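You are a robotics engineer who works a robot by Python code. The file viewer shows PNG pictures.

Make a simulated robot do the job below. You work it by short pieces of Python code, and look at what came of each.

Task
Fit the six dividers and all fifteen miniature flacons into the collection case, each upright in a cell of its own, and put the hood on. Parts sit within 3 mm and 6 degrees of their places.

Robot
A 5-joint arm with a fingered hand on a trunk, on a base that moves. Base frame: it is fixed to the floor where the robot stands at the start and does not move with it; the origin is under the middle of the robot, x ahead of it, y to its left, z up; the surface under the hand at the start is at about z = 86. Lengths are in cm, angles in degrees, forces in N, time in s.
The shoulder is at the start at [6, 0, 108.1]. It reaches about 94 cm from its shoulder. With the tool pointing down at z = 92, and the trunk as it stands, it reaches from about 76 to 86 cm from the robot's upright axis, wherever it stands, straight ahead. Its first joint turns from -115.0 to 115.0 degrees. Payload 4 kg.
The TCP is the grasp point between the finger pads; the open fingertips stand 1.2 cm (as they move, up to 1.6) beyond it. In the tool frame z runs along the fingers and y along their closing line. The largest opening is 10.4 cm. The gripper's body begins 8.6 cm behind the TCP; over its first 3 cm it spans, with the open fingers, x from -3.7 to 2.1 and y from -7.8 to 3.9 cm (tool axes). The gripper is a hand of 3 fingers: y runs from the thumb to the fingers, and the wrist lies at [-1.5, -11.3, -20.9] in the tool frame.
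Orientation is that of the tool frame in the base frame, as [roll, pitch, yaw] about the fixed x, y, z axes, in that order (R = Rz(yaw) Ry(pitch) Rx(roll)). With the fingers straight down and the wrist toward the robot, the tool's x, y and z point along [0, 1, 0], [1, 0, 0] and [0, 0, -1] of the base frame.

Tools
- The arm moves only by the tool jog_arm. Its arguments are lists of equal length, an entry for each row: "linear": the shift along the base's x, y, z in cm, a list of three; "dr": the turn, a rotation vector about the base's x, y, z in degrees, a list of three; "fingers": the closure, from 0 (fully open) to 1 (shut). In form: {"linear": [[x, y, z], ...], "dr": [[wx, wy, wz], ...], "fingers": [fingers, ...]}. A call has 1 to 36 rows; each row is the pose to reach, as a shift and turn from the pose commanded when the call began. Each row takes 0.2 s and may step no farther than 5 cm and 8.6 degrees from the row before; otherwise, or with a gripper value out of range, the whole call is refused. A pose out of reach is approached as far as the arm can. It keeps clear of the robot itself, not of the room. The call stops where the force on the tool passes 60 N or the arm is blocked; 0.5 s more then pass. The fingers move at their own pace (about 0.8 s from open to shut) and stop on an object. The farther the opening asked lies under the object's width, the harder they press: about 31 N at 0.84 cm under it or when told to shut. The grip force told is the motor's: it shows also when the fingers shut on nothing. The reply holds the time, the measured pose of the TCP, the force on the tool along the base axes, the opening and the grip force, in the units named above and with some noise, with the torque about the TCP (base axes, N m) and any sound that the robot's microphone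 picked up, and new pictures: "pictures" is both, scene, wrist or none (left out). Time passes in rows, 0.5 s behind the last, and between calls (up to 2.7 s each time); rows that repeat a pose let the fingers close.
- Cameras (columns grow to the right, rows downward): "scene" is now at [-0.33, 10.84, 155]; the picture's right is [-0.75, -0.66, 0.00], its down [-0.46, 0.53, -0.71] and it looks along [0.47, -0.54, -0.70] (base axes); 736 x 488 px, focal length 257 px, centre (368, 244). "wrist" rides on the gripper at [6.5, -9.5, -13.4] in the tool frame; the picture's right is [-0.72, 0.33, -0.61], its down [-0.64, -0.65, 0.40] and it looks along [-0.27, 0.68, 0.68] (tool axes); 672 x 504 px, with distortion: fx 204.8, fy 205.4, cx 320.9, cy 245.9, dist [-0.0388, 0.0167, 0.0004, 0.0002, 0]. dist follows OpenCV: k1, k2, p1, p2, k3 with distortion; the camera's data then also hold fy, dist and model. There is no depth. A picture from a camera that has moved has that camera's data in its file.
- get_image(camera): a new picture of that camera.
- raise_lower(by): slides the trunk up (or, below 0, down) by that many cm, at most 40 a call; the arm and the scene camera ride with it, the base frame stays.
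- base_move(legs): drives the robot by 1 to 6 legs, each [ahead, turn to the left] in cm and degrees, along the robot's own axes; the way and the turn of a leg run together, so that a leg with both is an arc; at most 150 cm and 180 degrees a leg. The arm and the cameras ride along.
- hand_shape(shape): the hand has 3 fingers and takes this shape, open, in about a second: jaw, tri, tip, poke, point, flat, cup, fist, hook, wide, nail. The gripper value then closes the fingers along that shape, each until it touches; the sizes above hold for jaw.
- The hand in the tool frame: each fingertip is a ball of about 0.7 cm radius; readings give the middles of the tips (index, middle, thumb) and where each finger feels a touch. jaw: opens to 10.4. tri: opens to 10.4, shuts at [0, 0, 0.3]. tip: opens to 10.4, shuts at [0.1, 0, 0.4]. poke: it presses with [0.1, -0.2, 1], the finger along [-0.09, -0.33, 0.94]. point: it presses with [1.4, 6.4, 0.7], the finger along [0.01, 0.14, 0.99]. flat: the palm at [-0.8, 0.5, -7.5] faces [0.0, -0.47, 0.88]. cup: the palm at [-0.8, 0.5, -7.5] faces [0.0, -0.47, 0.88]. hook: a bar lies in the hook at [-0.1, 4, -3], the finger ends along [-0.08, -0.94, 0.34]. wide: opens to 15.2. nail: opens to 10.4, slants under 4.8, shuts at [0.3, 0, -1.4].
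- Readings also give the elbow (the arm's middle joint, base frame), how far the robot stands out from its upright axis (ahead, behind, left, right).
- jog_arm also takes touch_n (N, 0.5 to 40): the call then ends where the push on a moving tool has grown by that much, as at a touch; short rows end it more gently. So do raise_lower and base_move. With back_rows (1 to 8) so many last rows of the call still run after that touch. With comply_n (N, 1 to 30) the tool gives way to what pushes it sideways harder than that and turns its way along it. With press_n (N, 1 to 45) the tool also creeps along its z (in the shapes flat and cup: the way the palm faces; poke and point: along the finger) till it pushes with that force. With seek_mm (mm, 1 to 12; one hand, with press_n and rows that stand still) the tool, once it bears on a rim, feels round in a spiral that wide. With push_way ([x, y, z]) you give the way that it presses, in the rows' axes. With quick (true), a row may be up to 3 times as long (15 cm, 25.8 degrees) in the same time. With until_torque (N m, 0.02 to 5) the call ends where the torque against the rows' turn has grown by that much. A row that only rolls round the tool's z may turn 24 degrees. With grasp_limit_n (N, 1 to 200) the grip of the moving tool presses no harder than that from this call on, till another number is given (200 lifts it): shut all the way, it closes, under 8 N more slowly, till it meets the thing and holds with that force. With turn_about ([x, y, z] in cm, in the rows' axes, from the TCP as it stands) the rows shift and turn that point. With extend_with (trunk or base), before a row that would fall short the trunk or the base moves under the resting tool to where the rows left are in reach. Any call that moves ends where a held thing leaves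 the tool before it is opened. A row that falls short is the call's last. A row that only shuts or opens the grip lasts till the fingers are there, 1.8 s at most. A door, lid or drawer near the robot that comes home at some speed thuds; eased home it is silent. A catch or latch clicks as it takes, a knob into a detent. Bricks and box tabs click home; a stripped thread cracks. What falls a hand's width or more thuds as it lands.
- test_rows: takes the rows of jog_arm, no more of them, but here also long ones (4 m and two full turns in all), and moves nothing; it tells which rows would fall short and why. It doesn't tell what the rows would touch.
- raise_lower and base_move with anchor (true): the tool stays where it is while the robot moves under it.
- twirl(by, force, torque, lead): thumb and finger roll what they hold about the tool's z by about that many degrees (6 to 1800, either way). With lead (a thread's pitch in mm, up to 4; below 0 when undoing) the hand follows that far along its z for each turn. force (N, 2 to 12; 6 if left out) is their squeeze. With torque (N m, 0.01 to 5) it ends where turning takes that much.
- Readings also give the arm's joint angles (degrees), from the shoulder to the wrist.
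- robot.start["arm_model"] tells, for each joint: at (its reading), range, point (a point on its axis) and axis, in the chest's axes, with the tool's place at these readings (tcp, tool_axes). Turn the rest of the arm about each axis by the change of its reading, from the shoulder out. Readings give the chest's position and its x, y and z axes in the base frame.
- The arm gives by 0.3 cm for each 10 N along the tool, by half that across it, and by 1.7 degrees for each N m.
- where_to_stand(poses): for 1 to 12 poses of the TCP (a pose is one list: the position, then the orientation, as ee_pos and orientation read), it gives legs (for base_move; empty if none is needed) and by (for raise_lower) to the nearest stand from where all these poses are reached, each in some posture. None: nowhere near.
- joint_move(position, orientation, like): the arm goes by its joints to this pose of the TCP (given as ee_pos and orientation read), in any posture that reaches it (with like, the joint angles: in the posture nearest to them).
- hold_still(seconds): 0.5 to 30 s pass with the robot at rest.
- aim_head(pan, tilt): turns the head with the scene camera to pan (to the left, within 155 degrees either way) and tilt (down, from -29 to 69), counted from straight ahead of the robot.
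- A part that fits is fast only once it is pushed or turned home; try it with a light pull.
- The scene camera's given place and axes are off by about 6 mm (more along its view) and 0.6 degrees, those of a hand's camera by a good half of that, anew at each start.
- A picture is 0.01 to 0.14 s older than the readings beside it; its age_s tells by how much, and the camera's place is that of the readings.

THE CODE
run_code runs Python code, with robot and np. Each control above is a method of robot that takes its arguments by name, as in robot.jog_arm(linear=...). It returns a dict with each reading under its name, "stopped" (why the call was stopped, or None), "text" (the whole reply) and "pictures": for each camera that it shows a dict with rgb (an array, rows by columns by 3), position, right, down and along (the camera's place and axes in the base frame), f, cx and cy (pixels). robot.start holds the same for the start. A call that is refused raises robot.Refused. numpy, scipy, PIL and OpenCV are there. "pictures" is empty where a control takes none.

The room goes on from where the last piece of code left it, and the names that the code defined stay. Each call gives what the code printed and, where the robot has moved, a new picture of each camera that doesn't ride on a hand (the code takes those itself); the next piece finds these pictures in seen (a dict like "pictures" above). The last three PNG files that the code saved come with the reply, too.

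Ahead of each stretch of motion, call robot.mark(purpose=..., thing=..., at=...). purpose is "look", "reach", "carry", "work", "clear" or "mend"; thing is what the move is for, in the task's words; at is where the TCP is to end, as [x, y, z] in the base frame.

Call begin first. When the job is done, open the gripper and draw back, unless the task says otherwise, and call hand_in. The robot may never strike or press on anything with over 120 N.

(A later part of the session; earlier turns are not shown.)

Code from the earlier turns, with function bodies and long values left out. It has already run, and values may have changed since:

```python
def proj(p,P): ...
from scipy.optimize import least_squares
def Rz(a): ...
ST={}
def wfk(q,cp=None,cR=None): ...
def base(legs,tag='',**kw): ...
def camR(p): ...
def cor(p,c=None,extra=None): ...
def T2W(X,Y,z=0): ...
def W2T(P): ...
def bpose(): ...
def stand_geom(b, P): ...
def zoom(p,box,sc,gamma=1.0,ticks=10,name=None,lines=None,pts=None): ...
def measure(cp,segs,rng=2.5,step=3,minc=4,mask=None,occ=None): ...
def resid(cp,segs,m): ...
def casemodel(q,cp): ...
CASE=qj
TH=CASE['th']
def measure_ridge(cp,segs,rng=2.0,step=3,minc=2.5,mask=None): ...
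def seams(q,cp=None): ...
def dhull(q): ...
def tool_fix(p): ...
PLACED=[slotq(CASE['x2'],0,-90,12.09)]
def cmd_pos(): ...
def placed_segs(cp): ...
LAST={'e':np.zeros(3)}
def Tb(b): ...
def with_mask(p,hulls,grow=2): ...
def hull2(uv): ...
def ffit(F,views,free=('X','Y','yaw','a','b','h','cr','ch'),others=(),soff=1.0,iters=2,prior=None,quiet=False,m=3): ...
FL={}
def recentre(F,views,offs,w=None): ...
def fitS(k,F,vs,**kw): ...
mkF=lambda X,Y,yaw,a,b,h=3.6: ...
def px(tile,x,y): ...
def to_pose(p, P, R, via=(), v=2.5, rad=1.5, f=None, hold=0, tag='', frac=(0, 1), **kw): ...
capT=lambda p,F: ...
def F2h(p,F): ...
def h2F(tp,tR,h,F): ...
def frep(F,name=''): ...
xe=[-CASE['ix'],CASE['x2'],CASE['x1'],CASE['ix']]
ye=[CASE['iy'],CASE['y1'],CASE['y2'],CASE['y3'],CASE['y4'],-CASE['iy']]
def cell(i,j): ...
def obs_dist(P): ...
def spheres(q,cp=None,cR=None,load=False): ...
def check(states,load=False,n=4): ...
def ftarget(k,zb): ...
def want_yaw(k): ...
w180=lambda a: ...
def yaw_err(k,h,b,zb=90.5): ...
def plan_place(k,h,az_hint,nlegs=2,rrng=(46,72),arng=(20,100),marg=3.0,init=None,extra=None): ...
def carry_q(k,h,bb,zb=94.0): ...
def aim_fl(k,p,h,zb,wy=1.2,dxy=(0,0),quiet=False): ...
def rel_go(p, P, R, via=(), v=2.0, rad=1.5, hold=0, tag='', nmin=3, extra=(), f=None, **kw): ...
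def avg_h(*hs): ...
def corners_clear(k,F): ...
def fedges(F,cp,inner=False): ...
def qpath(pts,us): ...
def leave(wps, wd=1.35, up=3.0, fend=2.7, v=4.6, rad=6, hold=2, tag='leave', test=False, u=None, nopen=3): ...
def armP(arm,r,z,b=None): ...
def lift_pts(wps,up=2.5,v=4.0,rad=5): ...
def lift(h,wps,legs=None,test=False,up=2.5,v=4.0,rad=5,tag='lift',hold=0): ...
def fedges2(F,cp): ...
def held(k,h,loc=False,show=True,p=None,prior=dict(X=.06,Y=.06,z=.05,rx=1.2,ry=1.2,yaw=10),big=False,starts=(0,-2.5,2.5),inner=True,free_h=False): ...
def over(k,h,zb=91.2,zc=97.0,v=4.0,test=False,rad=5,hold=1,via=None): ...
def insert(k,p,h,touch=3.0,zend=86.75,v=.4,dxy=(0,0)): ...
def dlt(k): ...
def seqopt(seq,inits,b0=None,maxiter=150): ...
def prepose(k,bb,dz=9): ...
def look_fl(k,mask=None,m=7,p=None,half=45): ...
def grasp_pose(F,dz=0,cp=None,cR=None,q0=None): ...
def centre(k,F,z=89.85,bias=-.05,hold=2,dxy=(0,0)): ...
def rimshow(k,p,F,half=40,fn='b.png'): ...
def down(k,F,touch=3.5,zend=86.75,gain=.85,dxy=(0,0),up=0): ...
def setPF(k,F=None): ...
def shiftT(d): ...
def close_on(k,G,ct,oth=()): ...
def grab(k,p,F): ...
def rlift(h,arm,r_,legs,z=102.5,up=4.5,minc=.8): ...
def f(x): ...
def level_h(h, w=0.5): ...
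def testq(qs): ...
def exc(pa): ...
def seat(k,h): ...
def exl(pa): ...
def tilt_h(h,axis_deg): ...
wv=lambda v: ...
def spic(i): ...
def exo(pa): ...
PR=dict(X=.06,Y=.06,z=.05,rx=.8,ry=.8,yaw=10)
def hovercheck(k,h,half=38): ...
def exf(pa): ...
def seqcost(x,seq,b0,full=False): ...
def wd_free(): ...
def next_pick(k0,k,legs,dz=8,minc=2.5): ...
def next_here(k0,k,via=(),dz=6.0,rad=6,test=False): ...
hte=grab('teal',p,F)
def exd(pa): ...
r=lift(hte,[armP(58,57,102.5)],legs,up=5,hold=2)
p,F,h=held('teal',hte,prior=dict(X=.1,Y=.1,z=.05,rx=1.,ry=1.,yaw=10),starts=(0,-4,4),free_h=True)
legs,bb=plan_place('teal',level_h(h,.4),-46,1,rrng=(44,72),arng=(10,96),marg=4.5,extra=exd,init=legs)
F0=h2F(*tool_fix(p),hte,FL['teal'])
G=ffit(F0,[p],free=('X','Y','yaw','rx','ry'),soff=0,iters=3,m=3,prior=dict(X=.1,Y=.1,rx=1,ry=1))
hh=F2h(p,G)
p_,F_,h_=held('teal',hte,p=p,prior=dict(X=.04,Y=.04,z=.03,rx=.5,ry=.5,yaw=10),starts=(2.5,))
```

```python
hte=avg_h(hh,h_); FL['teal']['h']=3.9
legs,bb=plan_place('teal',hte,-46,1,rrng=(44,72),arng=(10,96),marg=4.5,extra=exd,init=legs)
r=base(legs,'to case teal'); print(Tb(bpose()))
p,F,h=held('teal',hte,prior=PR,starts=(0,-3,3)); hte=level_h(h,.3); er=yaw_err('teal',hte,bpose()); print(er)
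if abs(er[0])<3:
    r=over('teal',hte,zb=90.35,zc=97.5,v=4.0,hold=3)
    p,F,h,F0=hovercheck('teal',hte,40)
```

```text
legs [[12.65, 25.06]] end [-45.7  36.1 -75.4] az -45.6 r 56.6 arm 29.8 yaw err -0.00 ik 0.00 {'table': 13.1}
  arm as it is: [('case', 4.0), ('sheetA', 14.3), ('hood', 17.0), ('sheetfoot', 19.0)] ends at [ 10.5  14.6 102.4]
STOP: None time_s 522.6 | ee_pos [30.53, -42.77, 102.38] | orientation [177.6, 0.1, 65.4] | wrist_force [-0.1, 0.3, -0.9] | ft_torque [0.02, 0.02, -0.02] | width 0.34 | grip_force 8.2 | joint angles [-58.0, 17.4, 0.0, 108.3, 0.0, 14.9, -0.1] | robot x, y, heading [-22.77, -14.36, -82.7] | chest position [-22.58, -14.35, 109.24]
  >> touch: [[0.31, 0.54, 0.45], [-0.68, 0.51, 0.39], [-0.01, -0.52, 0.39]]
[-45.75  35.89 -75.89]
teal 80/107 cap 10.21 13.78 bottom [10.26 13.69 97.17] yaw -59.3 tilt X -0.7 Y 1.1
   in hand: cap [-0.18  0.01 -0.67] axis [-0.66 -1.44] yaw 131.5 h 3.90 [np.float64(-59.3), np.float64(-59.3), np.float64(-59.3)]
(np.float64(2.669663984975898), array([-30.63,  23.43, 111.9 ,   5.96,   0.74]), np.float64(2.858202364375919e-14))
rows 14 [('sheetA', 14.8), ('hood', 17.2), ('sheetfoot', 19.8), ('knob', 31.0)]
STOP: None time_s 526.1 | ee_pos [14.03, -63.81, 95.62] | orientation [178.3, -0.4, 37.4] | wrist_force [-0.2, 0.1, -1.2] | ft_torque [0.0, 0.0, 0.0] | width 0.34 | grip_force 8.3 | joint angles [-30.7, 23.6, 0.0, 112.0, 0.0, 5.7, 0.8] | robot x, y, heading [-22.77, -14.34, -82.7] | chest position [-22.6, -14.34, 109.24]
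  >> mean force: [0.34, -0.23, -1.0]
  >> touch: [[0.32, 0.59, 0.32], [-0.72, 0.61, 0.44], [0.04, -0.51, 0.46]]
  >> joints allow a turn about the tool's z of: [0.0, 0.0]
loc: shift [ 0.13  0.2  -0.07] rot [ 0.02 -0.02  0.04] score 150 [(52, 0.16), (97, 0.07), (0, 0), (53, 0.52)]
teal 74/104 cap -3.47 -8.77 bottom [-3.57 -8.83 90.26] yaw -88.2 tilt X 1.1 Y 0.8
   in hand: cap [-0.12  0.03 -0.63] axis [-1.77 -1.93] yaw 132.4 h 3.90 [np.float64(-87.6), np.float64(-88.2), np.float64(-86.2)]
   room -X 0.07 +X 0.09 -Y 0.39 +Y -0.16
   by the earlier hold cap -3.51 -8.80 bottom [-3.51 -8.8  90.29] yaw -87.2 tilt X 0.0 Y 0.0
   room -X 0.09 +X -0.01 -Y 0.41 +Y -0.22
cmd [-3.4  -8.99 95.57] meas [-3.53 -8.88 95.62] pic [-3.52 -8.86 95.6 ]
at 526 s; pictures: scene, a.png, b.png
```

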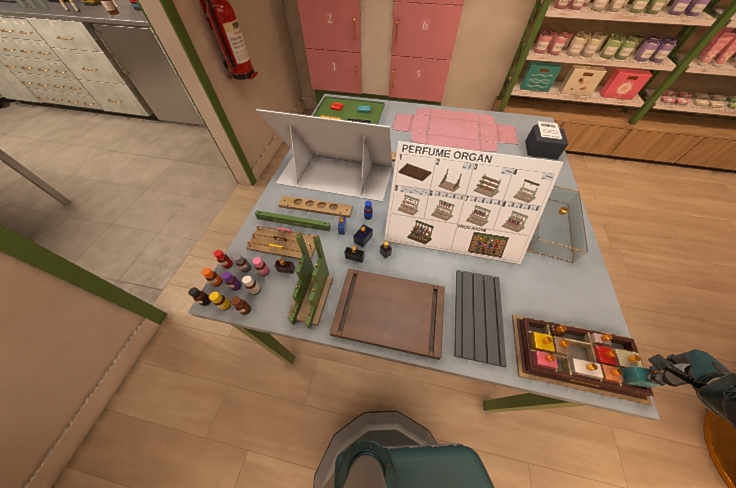

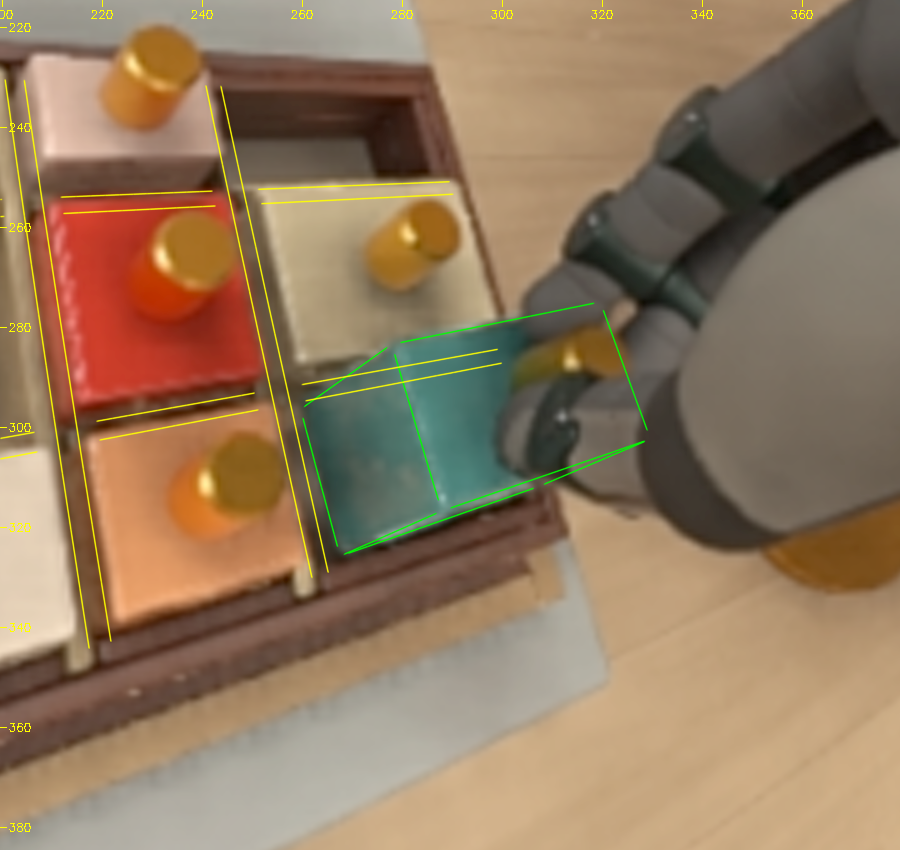

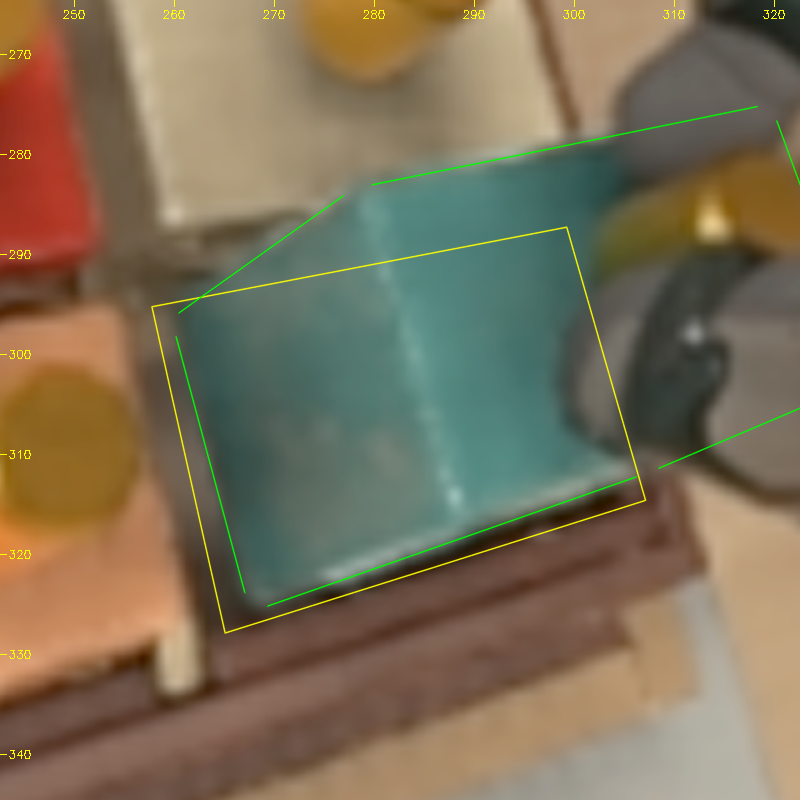

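```python
print(CASE,xe,ye)
c=cor(p); zoom(c,(110,210,330,390),4,.8,20,'a.png',lines=[s[:2]+((0,255,255),) for s in casemodel(CASE,c) if s[0][2]>88]+[s[:2]+((255,0,255),) for s in seams(CASE)]+[s[:2]+((255,255,0),) for s in placed_segs(c)])
zoom(c,(110,210,330,390),4,.8,20,'b.png')
```

```text
{'x': np.float64(18.587343817738738), 'y': np.float64(-55.406506000883525), 'th': np.float64(-6.810113544849174), 'ix': np.float64(5.163037326491296), 'iy': np.float64(11.726213418039608), 'tw': np.float64(0.9931255688384021), 'zt': np.float64(89.5817646163839), 'zf': np.float64(87.04327192959047), 'y1': np.float64(7.2006546834196925), 'y2': np.float64(4.008898413815832), 'y3': np.float64(-2.349588207624283), 'y4': np.float64(-6.323096108519208), 'x1': np.float64(2.5755430602279277), 'x2': np.float64(-1.784651015844204), 'tl': 0.47} [np.float64(-5.163037326491296), np.float64(-1.784651015844204), np.float64(2.5755430602279277), np.float64(5.163037326491296)] [np.float64(11.726213418039608), np.float64(7.2006546834196925), np.float64(4.008898413815832), np.float64(-2.349588207624283), np.float64(-6.323096108519208), np.float64(-11.726213418039608)]
at 526 s; pictures: a.png, b.png
```

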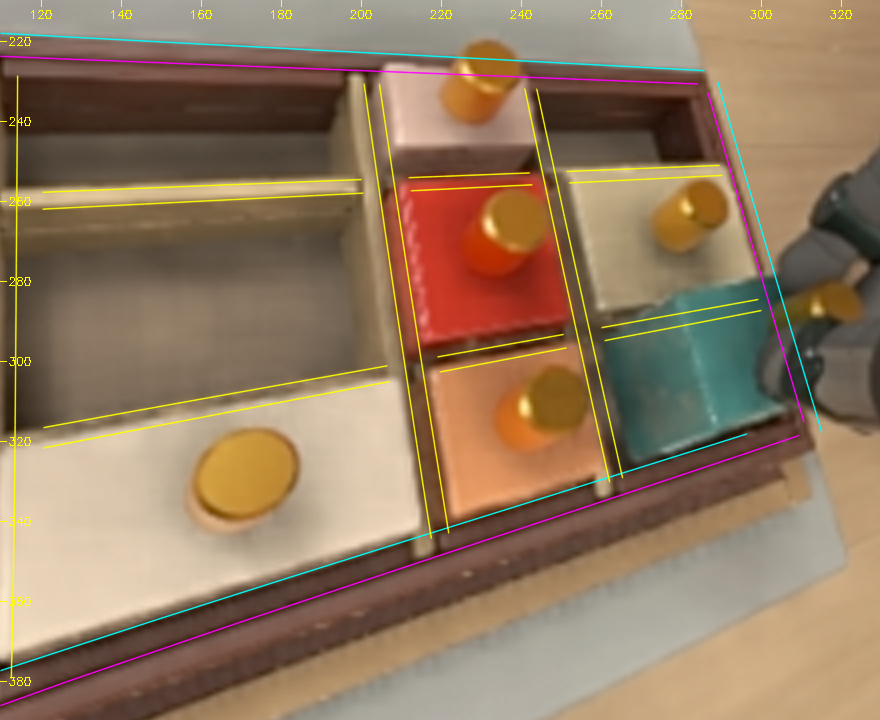

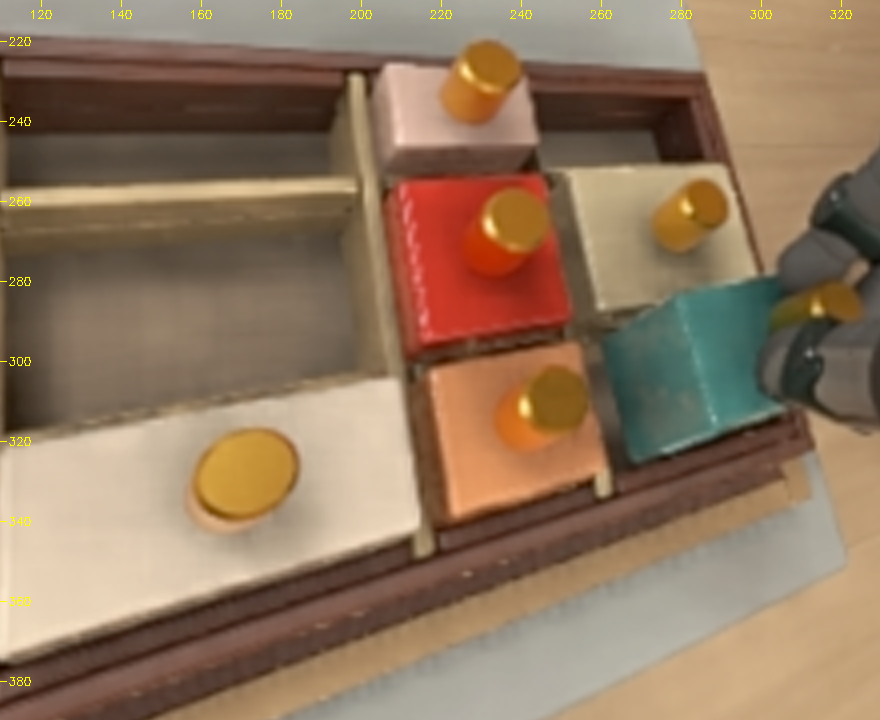

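```python
from scipy.ndimage import map_coordinates
def earlist():
    E=[]; ix,iy=CASE['ix'],CASE['iy']
    for y in ye[1:5]:
        for g in (1,-1): E.append((T2W(g*(ix+.24),y,89.57),Rz(TH)@[0,1,0],Rz(TH)@[1,0,0]))
    for x in xe[1:3]:
        for g in (1,-1): E.append((T2W(x,g*(iy+.22),89.57),Rz(TH)@[1,0,0],Rz(TH)@[0,1,0]))
    return E
def earmeas(c,mask,rg=.55):
    g=c['rgb'].astype(float)@[.3,.6,.1]; s=np.arange(-rg-.45,rg+.451,.025); ks=np.arange(-.425,.426,.025); K=np.where(np.abs(ks)<.15,1,0.); K/=K.sum(); N=np.where(np.abs(ks)>.26,1,0.); K=K-N/N.sum(); out=[]
    for P,d,n in earlist():
        if (P-c['position'])@c['along']<.35*np.linalg.norm(P-c['position']): continue
        uv=proj(c,(P+s[:,None,None]*d+np.array([-.08,0,.08])[None,:,None]*n).reshape(-1,3))
        if uv.min()<2 or uv[:,0].max()>g.shape[1]-3 or uv[:,1].max()>g.shape[0]-3: continue
        pr=map_coordinates(g,uv.T[::-1],order=1).reshape(len(s),3).mean(1); ok=map_coordinates(mask.astype(float),uv.T[::-1],order=0).reshape(len(s),3).min(1)>0
        cv=np.convolve(pr,K,'valid'); okv=np.convolve(ok.astype(float),np.ones(len(K)),'valid')>len(K)-.5; ss=s[len(K)//2:len(K)//2+len(cv)]
        if not okv.any(): continue
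        i=int(np.argmax(np.where(okv,cv,-99)))
        if cv[i]<14 or i==0 or i==len(cv)-1 or not(okv[i-1] and okv[i+1]): continue
        o=ss[i]+.025*.5*(cv[i-1]-cv[i+1])/(cv[i-1]-2*cv[i]+cv[i+1]); u=proj(c,np.array([P+o*d,P+o*d+.1*n,P+(o+.1)*d])); t=u[1]-u[0]; nn=np.array([-t[1],t[0]])/np.linalg.norm(t)
        out.append((P,u[0],nn,o,d,cv[i]))
    return out
def localize(p,hulls=(),quiet=False,floor=True,sig=(.25,.15),own=()):
    ph=with_mask(p,list(hulls)); pm=with_mask(ph,[dhull(q) for q in PLACED],1); R=camR(p); pe=with_mask(p,list(hulls),0)
    terms=[(lambda cp:[s for s in casemodel(CASE,cp) if floor or s[0][2]>88],lambda cp,S,rg:measure(cp,S,rg,4,mask=pm['mask']),.35),
           (lambda cp:seams(CASE),lambda cp,S,rg:measure_ridge(cp,S,rg,4,mask=pm['mask']),.5),
           (placed_segs,lambda cp,S,rg:measure(cp,S,rg,5,mask=ph['mask']),.2)]
    EM=earmeas(cor(pm,None,np.zeros(6)),pe['mask'])
    def er(c): return np.array([(proj(c,m[0][None])[0]-m[1])@m[2] for m in EM])
    def run(e,rngs):
        for rg in rngs:
            cp=cor(pm,None,e); SS=[t[0](cp) for t in terms]; ms=[t[1](cp,S,rg) if len(S) else None for t,S in zip(terms,SS)]
            def f(e,split=False):
                c=cor(pm,None,e); G=[resid(c,S,m) if m is not None and len(m['i']) else np.zeros(0) for S,m in zip(SS,ms)]+[er(c)]
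                if split: return G
                sc=.3*rg
                return np.r_[np.concatenate([w*np.sign(g)*np.sqrt(np.log1p((g/sc)**2))*sc for w,g in zip([t[2] for t in terms]+[1.3],G)]),e/np.repeat(sig,3)*.25]
            e=least_squares(f,e,max_nfev=8).x
        G=f(e,True)
        return sum(w*np.exp(-.5*(g/s)**2).sum() for w,s,g in zip((1,1,.7,10),(.35,.35,.35,.6),G))-2*np.sum((e[:3]/.3)**2),e,G,SS,ms
    d0=np.zeros(3)
    for ax in (Rz(TH)@[1,0,0],Rz(TH)@[0,1,0]):
        o=[m[3] for m in EM if m[4]@ax>.9]
        if o: d0=d0-np.median(o)*ax
    starts=[d0,np.zeros(3),LAST['e']]+[d0+Rz(TH)@np.array(d) for d in [(.2,0,0),(-.2,0,0),(0,.2,0),(0,-.2,0)]]
    sc,e,G,SS,ms=max((run(np.r_[R.T@d,0,0,0],(2.2,1.5,1.2)) for d in starts),key=lambda t:t[0])
    p['extra']=e; LAST['e']=R@e[:3]; localize.last=(terms,SS,ms)
    if not quiet: print('loc: shift',Rz(-TH)@R@e[:3],'rot',Rz(-TH)@R@e[3:],'score %.0f'%sc,[(len(g),round(float(np.median(np.abs(g))),2) if len(g) else 0) for g in G[:3]],'ears',G[3].round(1),[tuple(W2T(m[0])[:2].round().astype(int).tolist()) for m in EM])
    return e
def hovercheck(k,h,half=38,p=None):
    p,F,h2=held(k,h,loc=True,big=True,prior=PR,p=p); corners_clear(k,F)
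    F0=h2F(*tool_fix(p),h,FL[k]); frep(F0,'   by the earlier hold'); corners_clear(k,F0)
    print('cmd',W2T(cmd_pos()),'meas',W2T(ST['p']),'pic',W2T(p['tp'])); rimshow(k,p,F,half); return p,F,h2,F0
p,F,h,F0=hovercheck('teal',hte,40,p=p)
```

```text
loc: shift [ 0.15 -0.1  -0.05] rot [-0.03  0.04  0.03] score 182 [(53, 0.13), (94, 0.07), (61, 0.69)] ears [-0.  -0.   0.   0.1] [(-5, 4), (5, -2), (-5, -2), (-5, -6)]
teal 74/104 cap -3.47 -9.08 bottom [-3.57 -9.15 90.29] yaw -88.2 tilt X 1.2 Y 0.8
   in hand: cap [-0.12  0.03 -0.63] axis [-1.77 -1.93] yaw 132.4 h 3.90 [np.float64(-87.6), np.float64(-88.2), np.float64(-86.2)]
   room -X 0.07 +X 0.09 -Y 0.08 +Y 0.15
   by the earlier hold cap -3.51 -9.11 bottom [-3.51 -9.11 90.32] yaw -87.2 tilt X 0.1 Y 0.1
   room -X 0.09 +X -0.00 -Y 0.09 +Y 0.09
cmd [-3.4  -8.99 95.57] meas [-3.53 -8.88 95.62] pic [-3.52 -8.86 95.6 ]
at 526 s; pictures: scene, a.png, b.png
```

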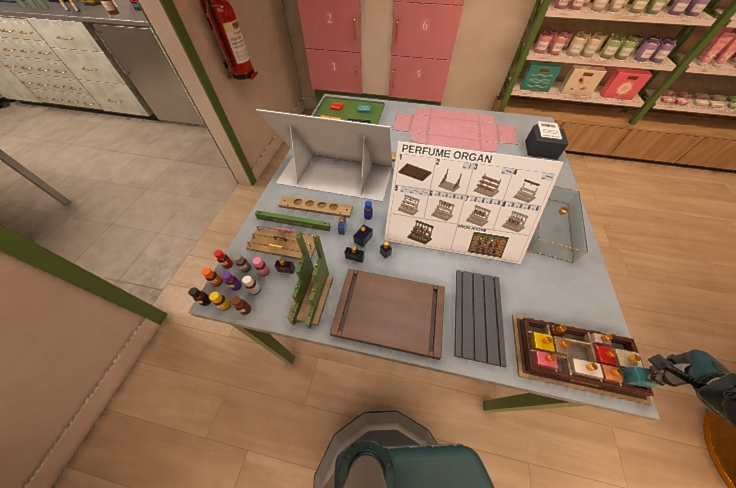

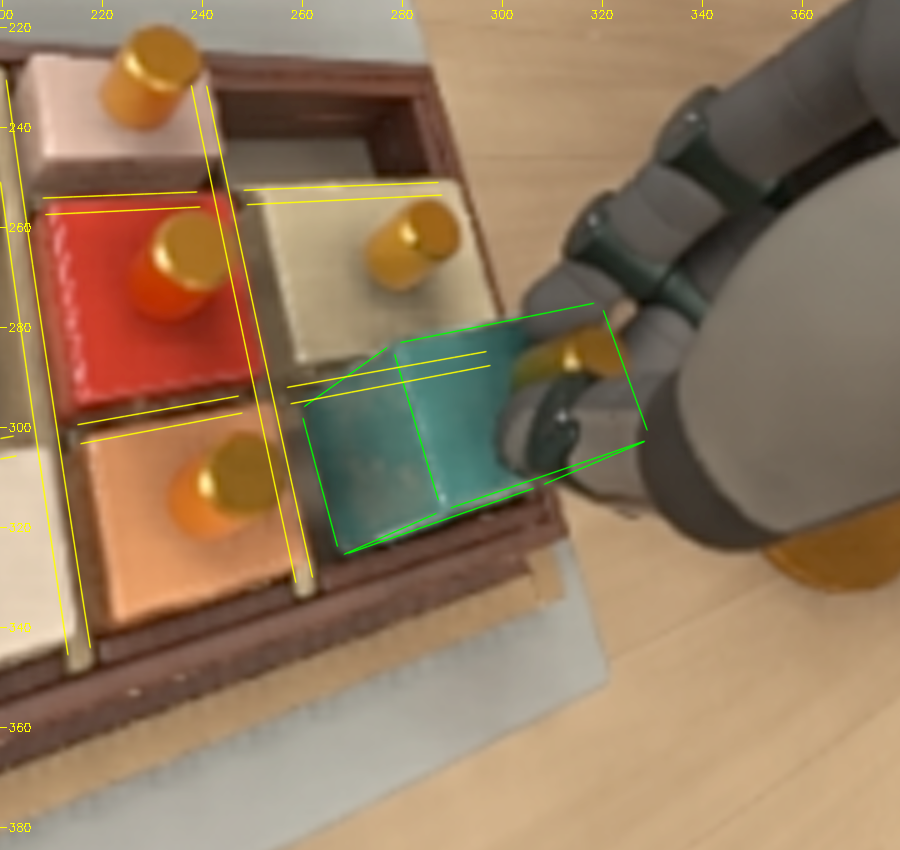

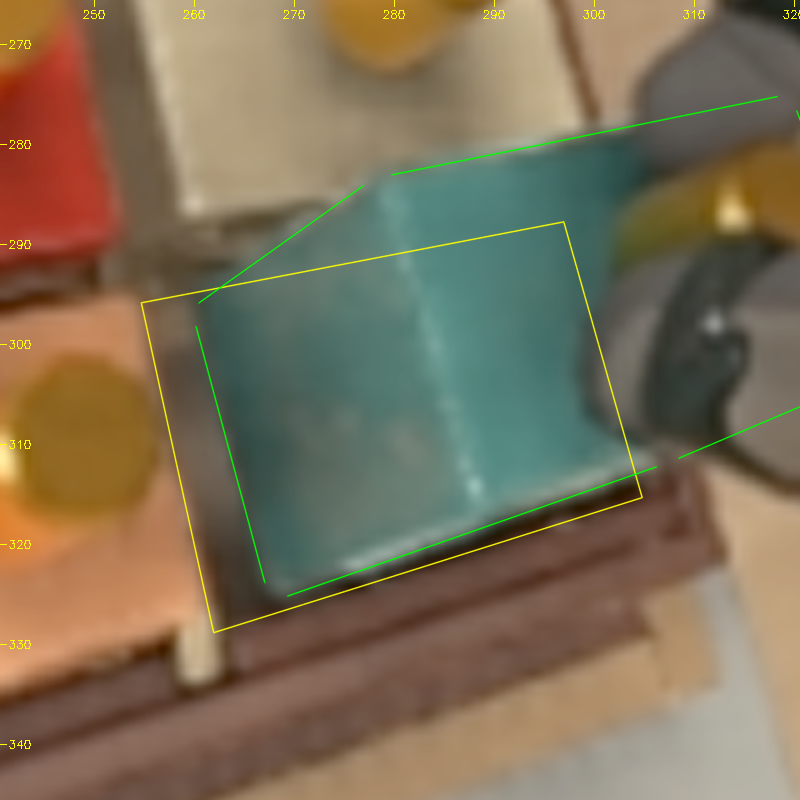

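```python
hte=avg_h(hte,h)
P,R=aim_fl('teal',p,hte,89.9,wy=1.5)
r=rel_go(p,P,R,v=.25,nmin=3,hold=2,tag='centre teal')
p,F,h,F0=hovercheck('teal',hte,40)
```

```text
aim [-3.63 -8.92 95.2 ] [-30.4  23.7 112.6   4.8   3. ] left: yaw 0.2 tilt [-0.5 -0.5]
STOP: None time_s 527.2 | ee_pos [13.89, -64.09, 95.19] | orientation [178.2, -1.8, 35.3] | wrist_force [0.9, -0.2, -1.1] | ft_torque [0.0, 0.0, 0.01] | width 0.34 | grip_force 7.8 | joint angles [-30.4, 23.9, 0.0, 112.4, 0.0, 4.8, 3.0] | robot x, y, heading [-22.77, -14.34, -82.7] | chest position [-22.6, -14.34, 109.24]
  >> mean force: [-0.5, 0.09, -1.55]
  >> touch: [[0.32, 0.56, 0.36], [-0.75, 0.71, 0.45], [0.0, -0.5, 0.44]]
  >> joints allow a turn about the tool's z of: [0.0, 0.0]
loc: shift [0.06 0.01 0.07] rot [-0.01  0.09  0.05] score 165 [(55, 0.17), (79, 0.05), (76, 0.71)] ears [-0.2  0.2  0. ] [(-5, 4), (-5, -2), (-5, -6)]
teal 81/105 cap -3.58 -9.20 bottom [-3.61 -9.22 89.93] yaw -90.4 tilt X 0.4 Y 0.2
   in hand: cap [-0.11  0.04 -0.63] axis [-2.11 -1.96] yaw 132.6 h 3.90 [np.float64(-90.0), np.float64(-90.4), np.float64(-88.1)]
   room -X 0.09 +X 0.20 -Y 0.04 +Y 0.26
   by the earlier hold cap -3.61 -9.21 bottom [-3.57 -9.18 89.95] yaw -89.7 tilt X -0.4 Y -0.3
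   room -X 0.13 +X 0.16 -Y 0.08 +Y 0.23
cmd [-3.51 -9.05 95.18] meas [-3.63 -9.18 95.19] pic [-3.54 -9.1  95.13]
at 527 s; pictures: scene, a.png, b.png
```

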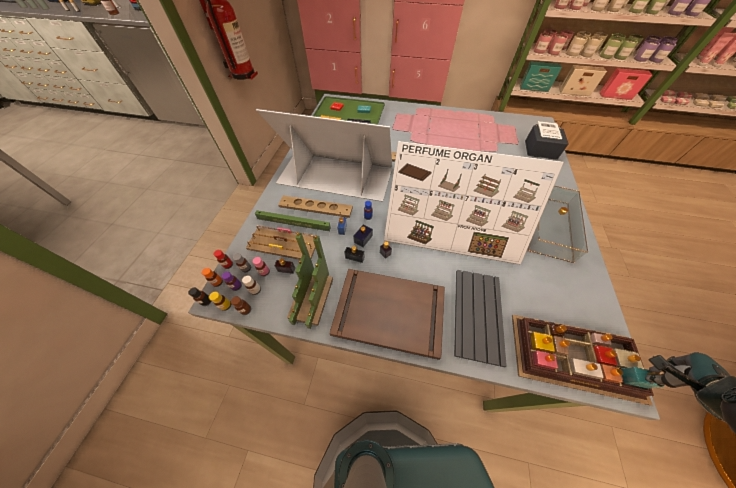

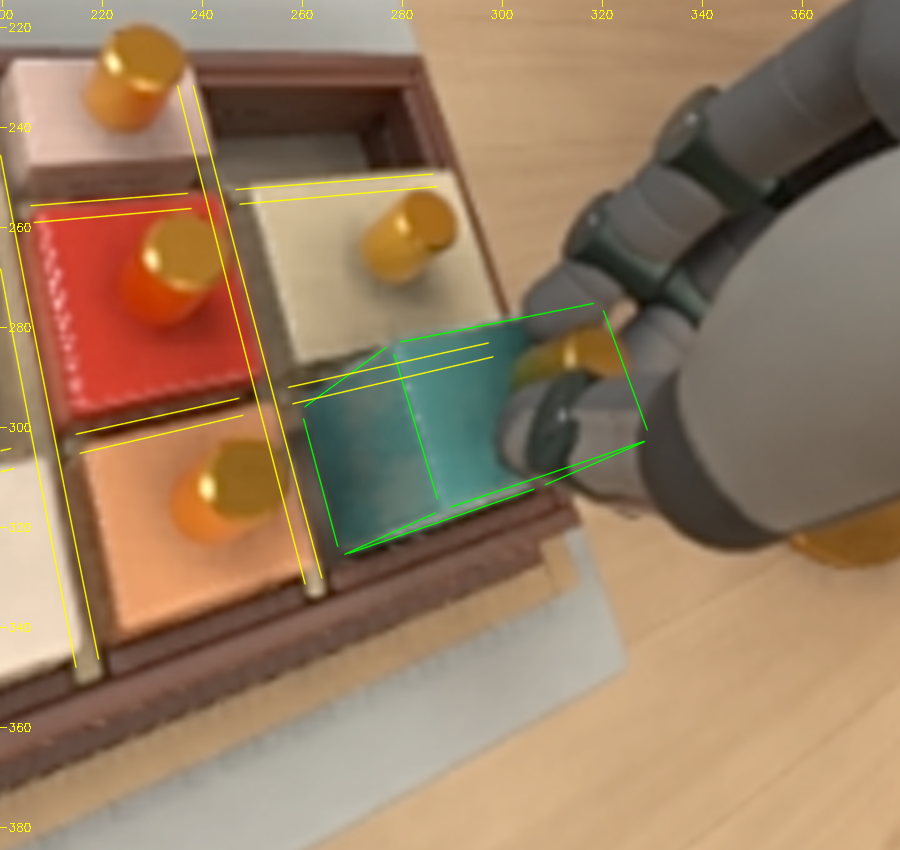

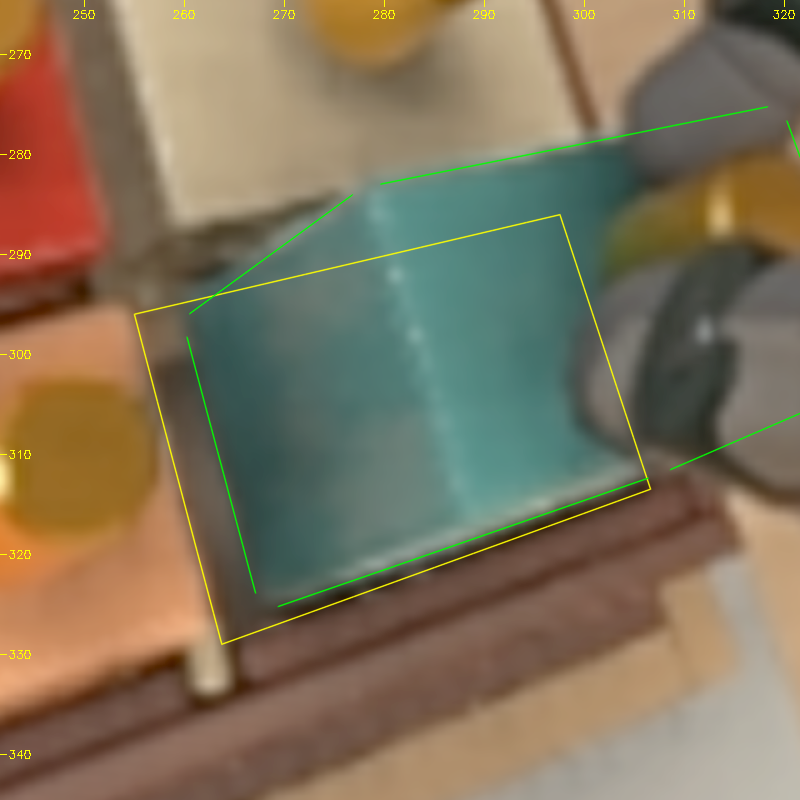

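```python
hte=avg_h(hte,h)
r=down('teal',h2F(*tool_fix(p),hte,FL['teal']),gain=1.0,zend=86.85,dxy=(-.04,.02))
p2,F2=seat('teal',hte)
```

```text
STOP: None time_s 529.5 | ee_pos [14.03, -63.81, 92.25] | orientation [178.1, -1.8, 35.4] | wrist_force [0.4, 0.6, 1.4] | ft_torque [-0.02, -0.05, 0.01] | width 0.47 | grip_force 7.9 | joint angles [-30.5, 27.2, 0.0, 113.4, 0.0, 0.5, 3.0] | robot x, y, heading [-22.77, -14.34, -82.7] | chest position [-22.6, -14.33, 109.25]
  >> touch: [[0.36, 0.62, 0.44], [-0.56, 0.45, 0.32], [0.07, -0.52, 0.28]]
  >> joints allow a turn about the tool's z of: [0.0, 0.0]
   shift -0.00 0.11 went -2.94 of -3.09
loc: shift [0.21 0.08 0.15] rot [-0.04 -0.04  0.04] score 146 [(50, 0.14), (75, 0.1), (67, 0.63)] ears [-0. -0.] [(-5, 4), (-5, -2)]
teal cap -3.65 -9.04 bottom [-3.63 -9.04 86.95] yaw -90.0 tilt X -0.2 Y 0.0
   room -X 0.09 +X 0.23 -Y 0.23 +Y 0.09
at 530 s; pictures: scene, b.png
```

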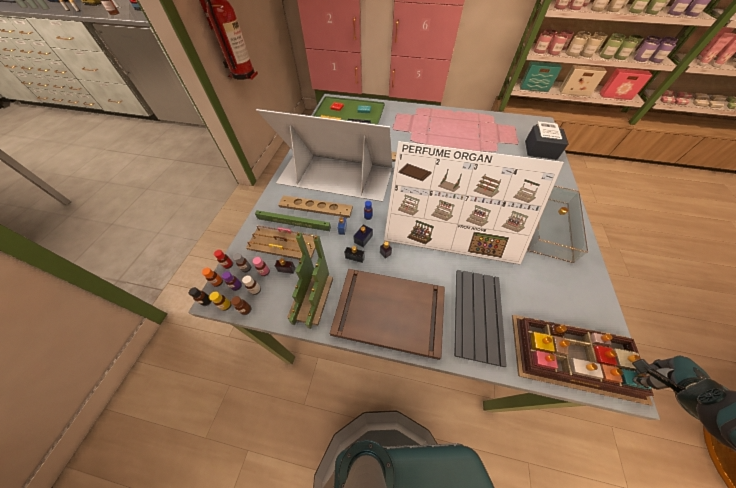

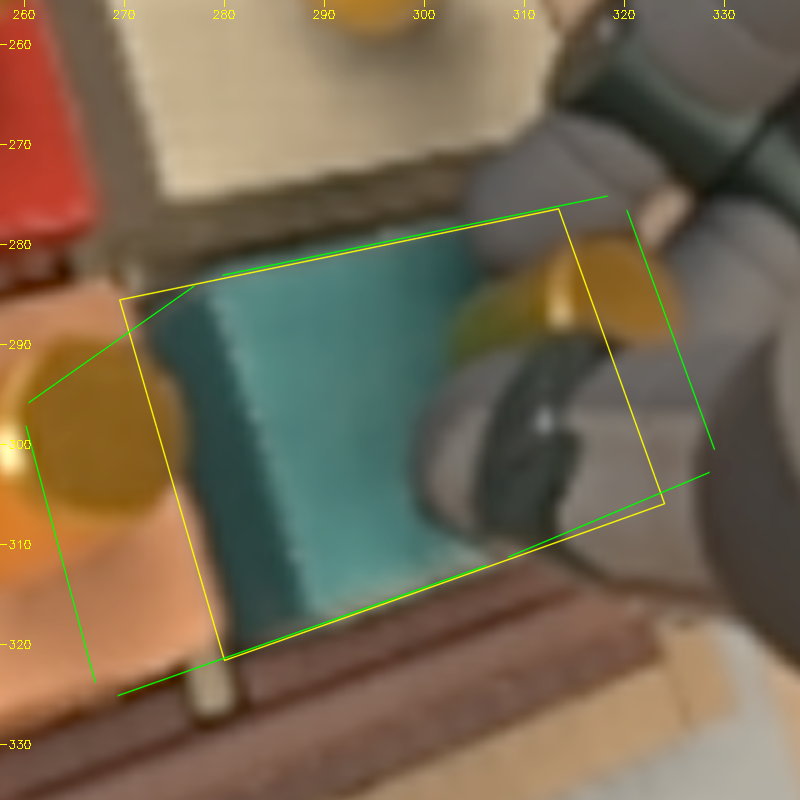

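```python
setPF('teal',F2)
next_here('teal','dbrown',dz=6.5,rad=6,test=True)
r=next_here('teal','dbrown',dz=6.5,rad=6)
p,F=look_fl('dbrown')
```

```text
[19.83 51.01 97.88] [-92.68  36.81  85.59  18.3    0.  ] (np.float64(9.981059897216772), np.float64(67.46333151408561), np.float64(92.67908903486182)) [('dbrown', -1.4), ('sheetA', 3.6), ('navy', 4.0), ('black', 5.0)]
rows 25 [('case', 4.0), ('dbrown', 5.1), ('sheetA', 6.8), ('navy', 8.7)]
[19.83 51.01 97.88] [-92.68  36.81  85.59  18.3    0.  ] (np.float64(9.981059897216772), np.float64(67.46333151408561), np.float64(92.67908903486182)) [('dbrown', -1.4), ('sheetA', 3.6), ('navy', 4.0), ('black', 5.0)]
rows 25 [('case', 4.0), ('dbrown', 5.1), ('sheetA', 6.8), ('navy', 8.7)]
STOP: None time_s 535.1 | ee_pos [44.06, -6.93, 97.93] | orientation [177.7, -0.2, 99.9] | wrist_force [0.2, 0.6, -0.3] | ft_torque [0.01, 0.01, 0.02] | width 2.45 | grip_force 0.1 | joint angles [-92.8, 36.6, 0.0, 85.9, 0.0, 18.2, 0.3] | robot x, y, heading [-22.77, -14.34, -82.7] | chest position [-22.58, -14.33, 109.24]
  >> mean force: [0.15, -0.05, -0.67]
  >> joints allow a turn about the tool's z of: [0.0, 0.0]
X=19.91(0.01) Y=50.82(0.00) yaw=-40.70(0.18) h=3.70(0.02) ch=1.88(0.02) rms [14.3] offs [[0.0, 0.0]]
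X=19.79(0.01) Y=50.84(0.00) yaw=-40.84(0.20) a=2.33(0.02) b=2.85(0.01) h=4.03(0.03) ch=1.75(0.02) rms [14.2] offs [[0.0, 0.0]]
   moved from the estimate by [-0.04 -0.09 -0.61] dims 2.53 2.89
at 535 s; pictures: scene, c.png, a.png, b.png
```

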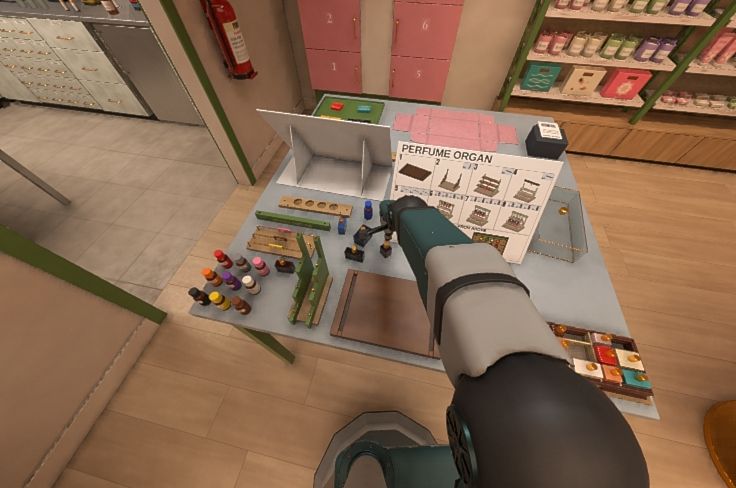

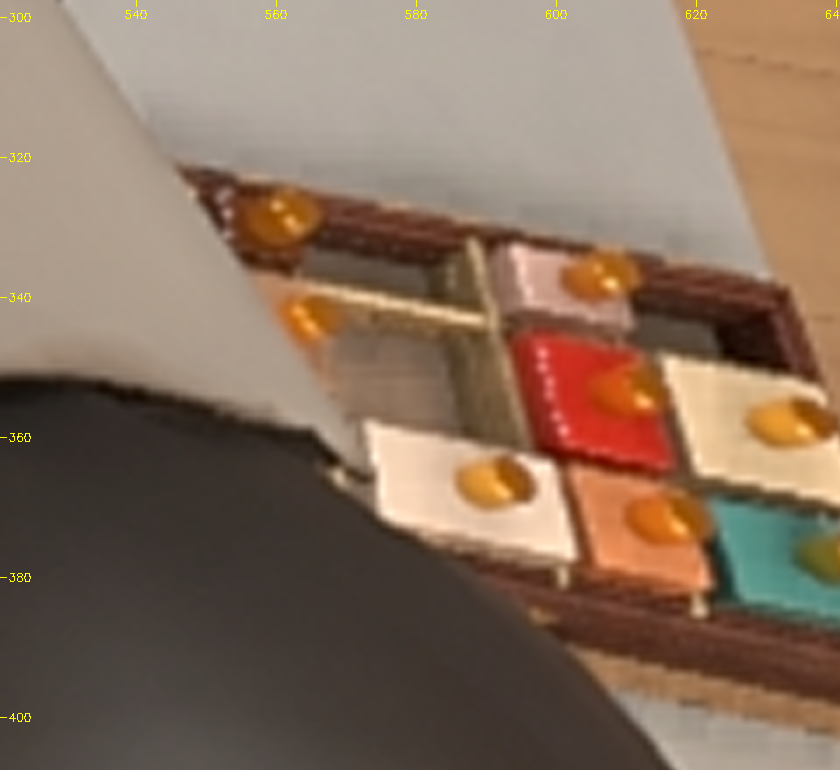

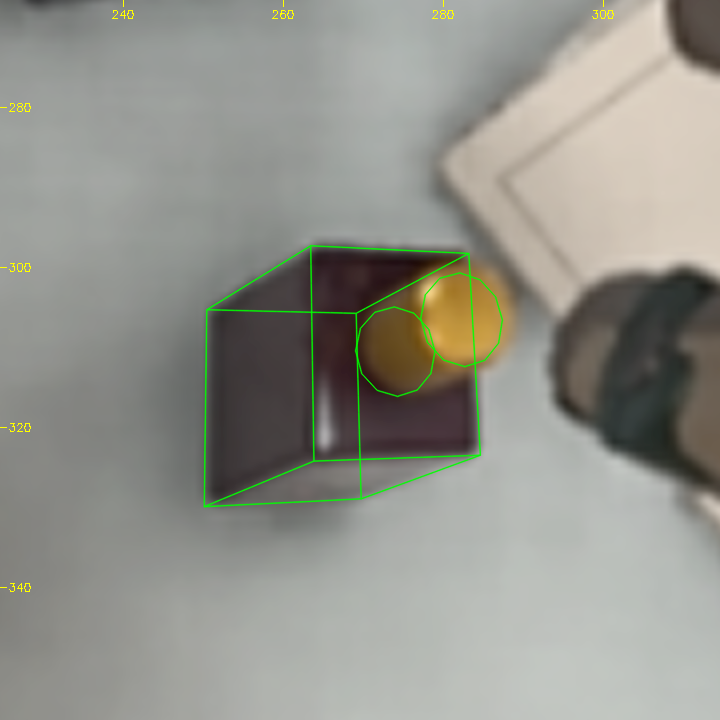

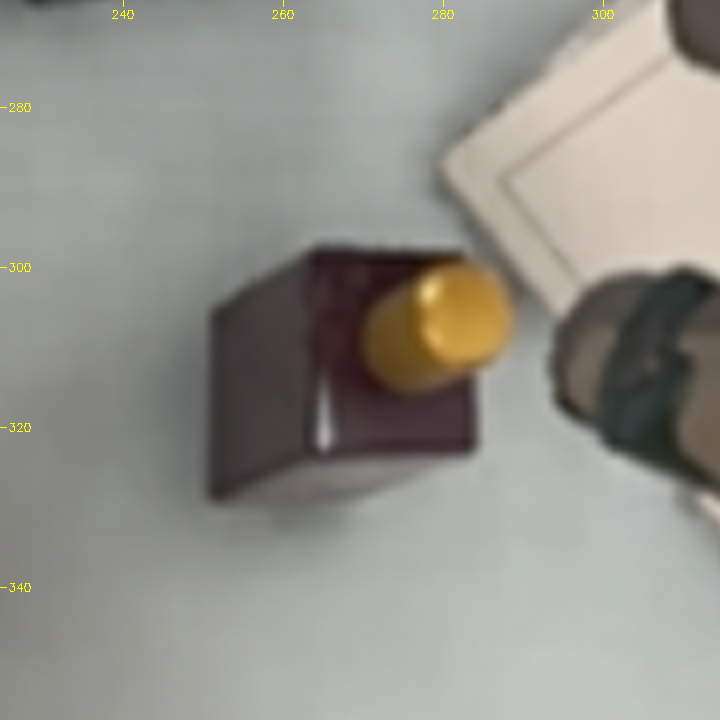

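```python
F=dict(F,h=3.85,ch=2.0,X=F['X']-.04)
hd=grab('dbrown',p,F)
if hd is not None: print(yaw_err('dbrown',hd,bpose()))
```

```text
STOP: None time_s 537.2 | ee_pos [44.33, -7.41, 91.41] | orientation [177.7, 0.1, 99.6] | wrist_force [-0.2, 0.2, -0.4] | ft_torque [0.01, -0.02, 0.0] | width 2.45 | grip_force 0.1 | joint angles [-92.4, 42.4, 0.0, 87.5, 0.0, 10.8, 0.0] | robot x, y, heading [-22.77, -14.34, -82.7] | chest position [-22.59, -14.33, 109.24]
  >> mean force: [-0.01, -0.15, -0.22]
  >> joints allow a turn about the tool's z of: [0.0, 0.0]
X=20.09(0.01) Y=50.47(0.00) yaw=-40.25(0.26) rms [6.7] offs [[0.0, 0.0]]
cap top in tool [-0.06  0.19 -0.42]
STOP: None time_s 538.7 | ee_pos [44.52, -7.41, 91.52] | orientation [177.7, 0.1, 99.6] | wrist_force [0.2, -0.2, 1.0] | ft_torque [0.01, -0.01, -0.03] | width 0.33 | grip_force 5.9 | joint angles [-92.5, 42.6, 0.0, 87.1, 0.0, 11.0, 0.0] | robot x, y, heading [-22.77, -14.34, -82.7] | chest position [-22.59, -14.33, 109.24]
  >> mean force: [0.17, 0.55, 0.09]
  >> touch: [[0.49, 0.62, 0.54], [-0.44, 0.4, 0.29], [0.02, -0.64, 0.43]]
  >> joints allow a turn about the tool's z of: [0.0, 0.0]
[[0.67, 1.0, 0.46], [-1.09, 0.7, 0.38], [0.03, -1.28, 0.27]]
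X=19.93(0.01) Y=50.75(0.00) yaw=-37.81(0.20) rms [8.3] offs [[0.0, 0.0]]
cap top in tool [-0.09 -0.04 -0.32]
(np.float64(2.917142554411299), array([-43.17,  11.21, 130.08,  -0.65,   0.09]), np.float64(3.9901674515958824e-14))
at 539 s; pictures: scene, b.png, a.png
```

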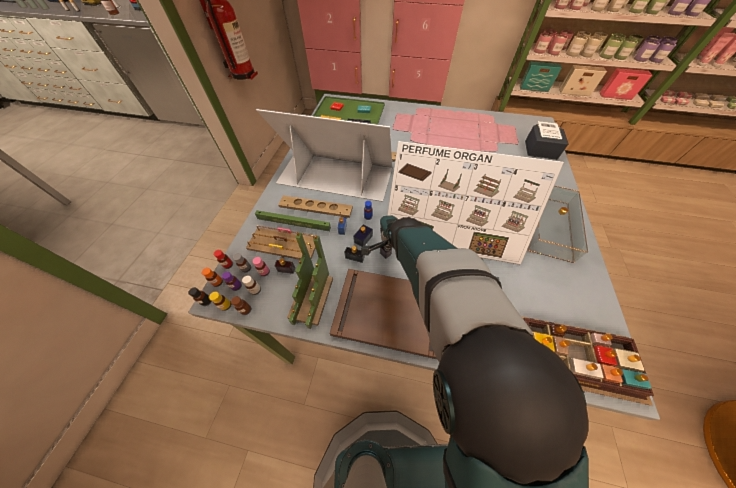

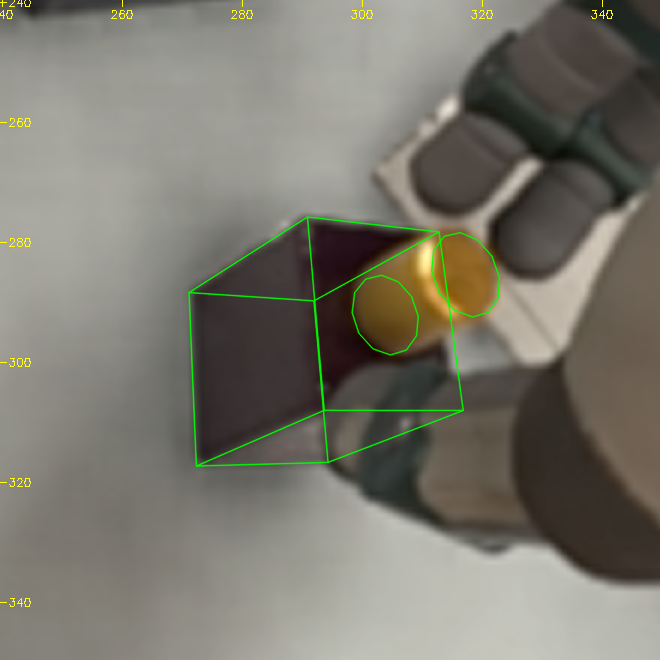

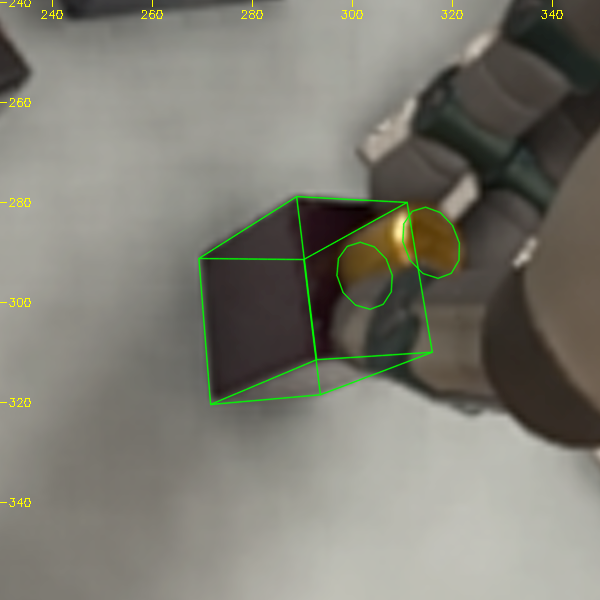

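```python
robot.mark(purpose='carry',thing='dark brown flacon',at=(ftarget('dbrown',86.9)+[0,0,5.4]).round(1).tolist())
Pc=wfk(carry_q('dbrown',hd,bpose(),94.3))[0]
mid=T2W(8,29,102)
r=lift(hd,[mid,Pc+[0,0,1.2],Pc],up=5,rad=5,hold=3)
p,F,h=held('dbrown',hd,loc=True,big=True,prior=dict(X=.1,Y=.1,z=.05,rx=1.,ry=1.,yaw=10),starts=(0,-4,4,8),free_h=True); print(r['fingertips']); print(yaw_err('dbrown',level_h(h,.4),bpose()))
```

```text
rows 19 [('case', 1.4), ('navy', 2.1), ('sheetA', 2.5), ('black', 4.0)] end [-3.5  5.7 99.8] [-43.2   6.4 128.3   6.    0.1]
STOP: None time_s 543.2 | ee_pos [15.98, -49.41, 99.72] | orientation [177.6, -0.1, 50.4] | wrist_force [0.9, 0.2, 0.3] | ft_torque [-0.03, 0.01, 0.02] | width 0.49 | grip_force 5.6 | joint angles [-43.2, 6.7, 0.0, 128.0, 0.0, 5.9, 0.2] | robot x, y, heading [-22.77, -14.34, -82.7] | chest position [-22.6, -14.33, 109.24]
  >> mean force: [-0.05, 0.08, -0.57]
  >> touch: [[0.39, 0.5, 0.42], [-0.55, 0.32, 0.33], [-0.09, -0.7, 0.25]]
  >> joints allow a turn about the tool's z of: [0.0, 0.0]
loc: shift [-0.04  0.01  0.04] rot [-0.07 -0.06 -0.03] score 63 [(19, 0.14), (13, 0.29), (5, 0.31)] ears [-0.2 -0.1  0.2 -0.3] [(5, 7), (-5, 7), (5, -2), (3, 12)]
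dbrown 54/85 cap -3.40 5.60 bottom [-3.36  5.49 94.26] yaw -82.4 tilt X -0.4 Y 1.3
   in hand: cap [-0.06 -0.02 -0.32] axis [-0.94 -1.44] yaw 139.7 h 3.80 [np.float64(-82.4), np.float64(-87.7), np.float64(-82.4), np.float64(-82.4)]
[[0.6, 1.02, 0.48], [-1.13, 0.65, 0.29], [0.03, -1.28, 0.27]]
(np.float64(6.855044713302476), array([-43.11,  11.32, 129.79,   0.1 ,   0.9 ]), np.float64(2.8754942082892044e-14))
at 543 s; pictures: scene, a.png
```

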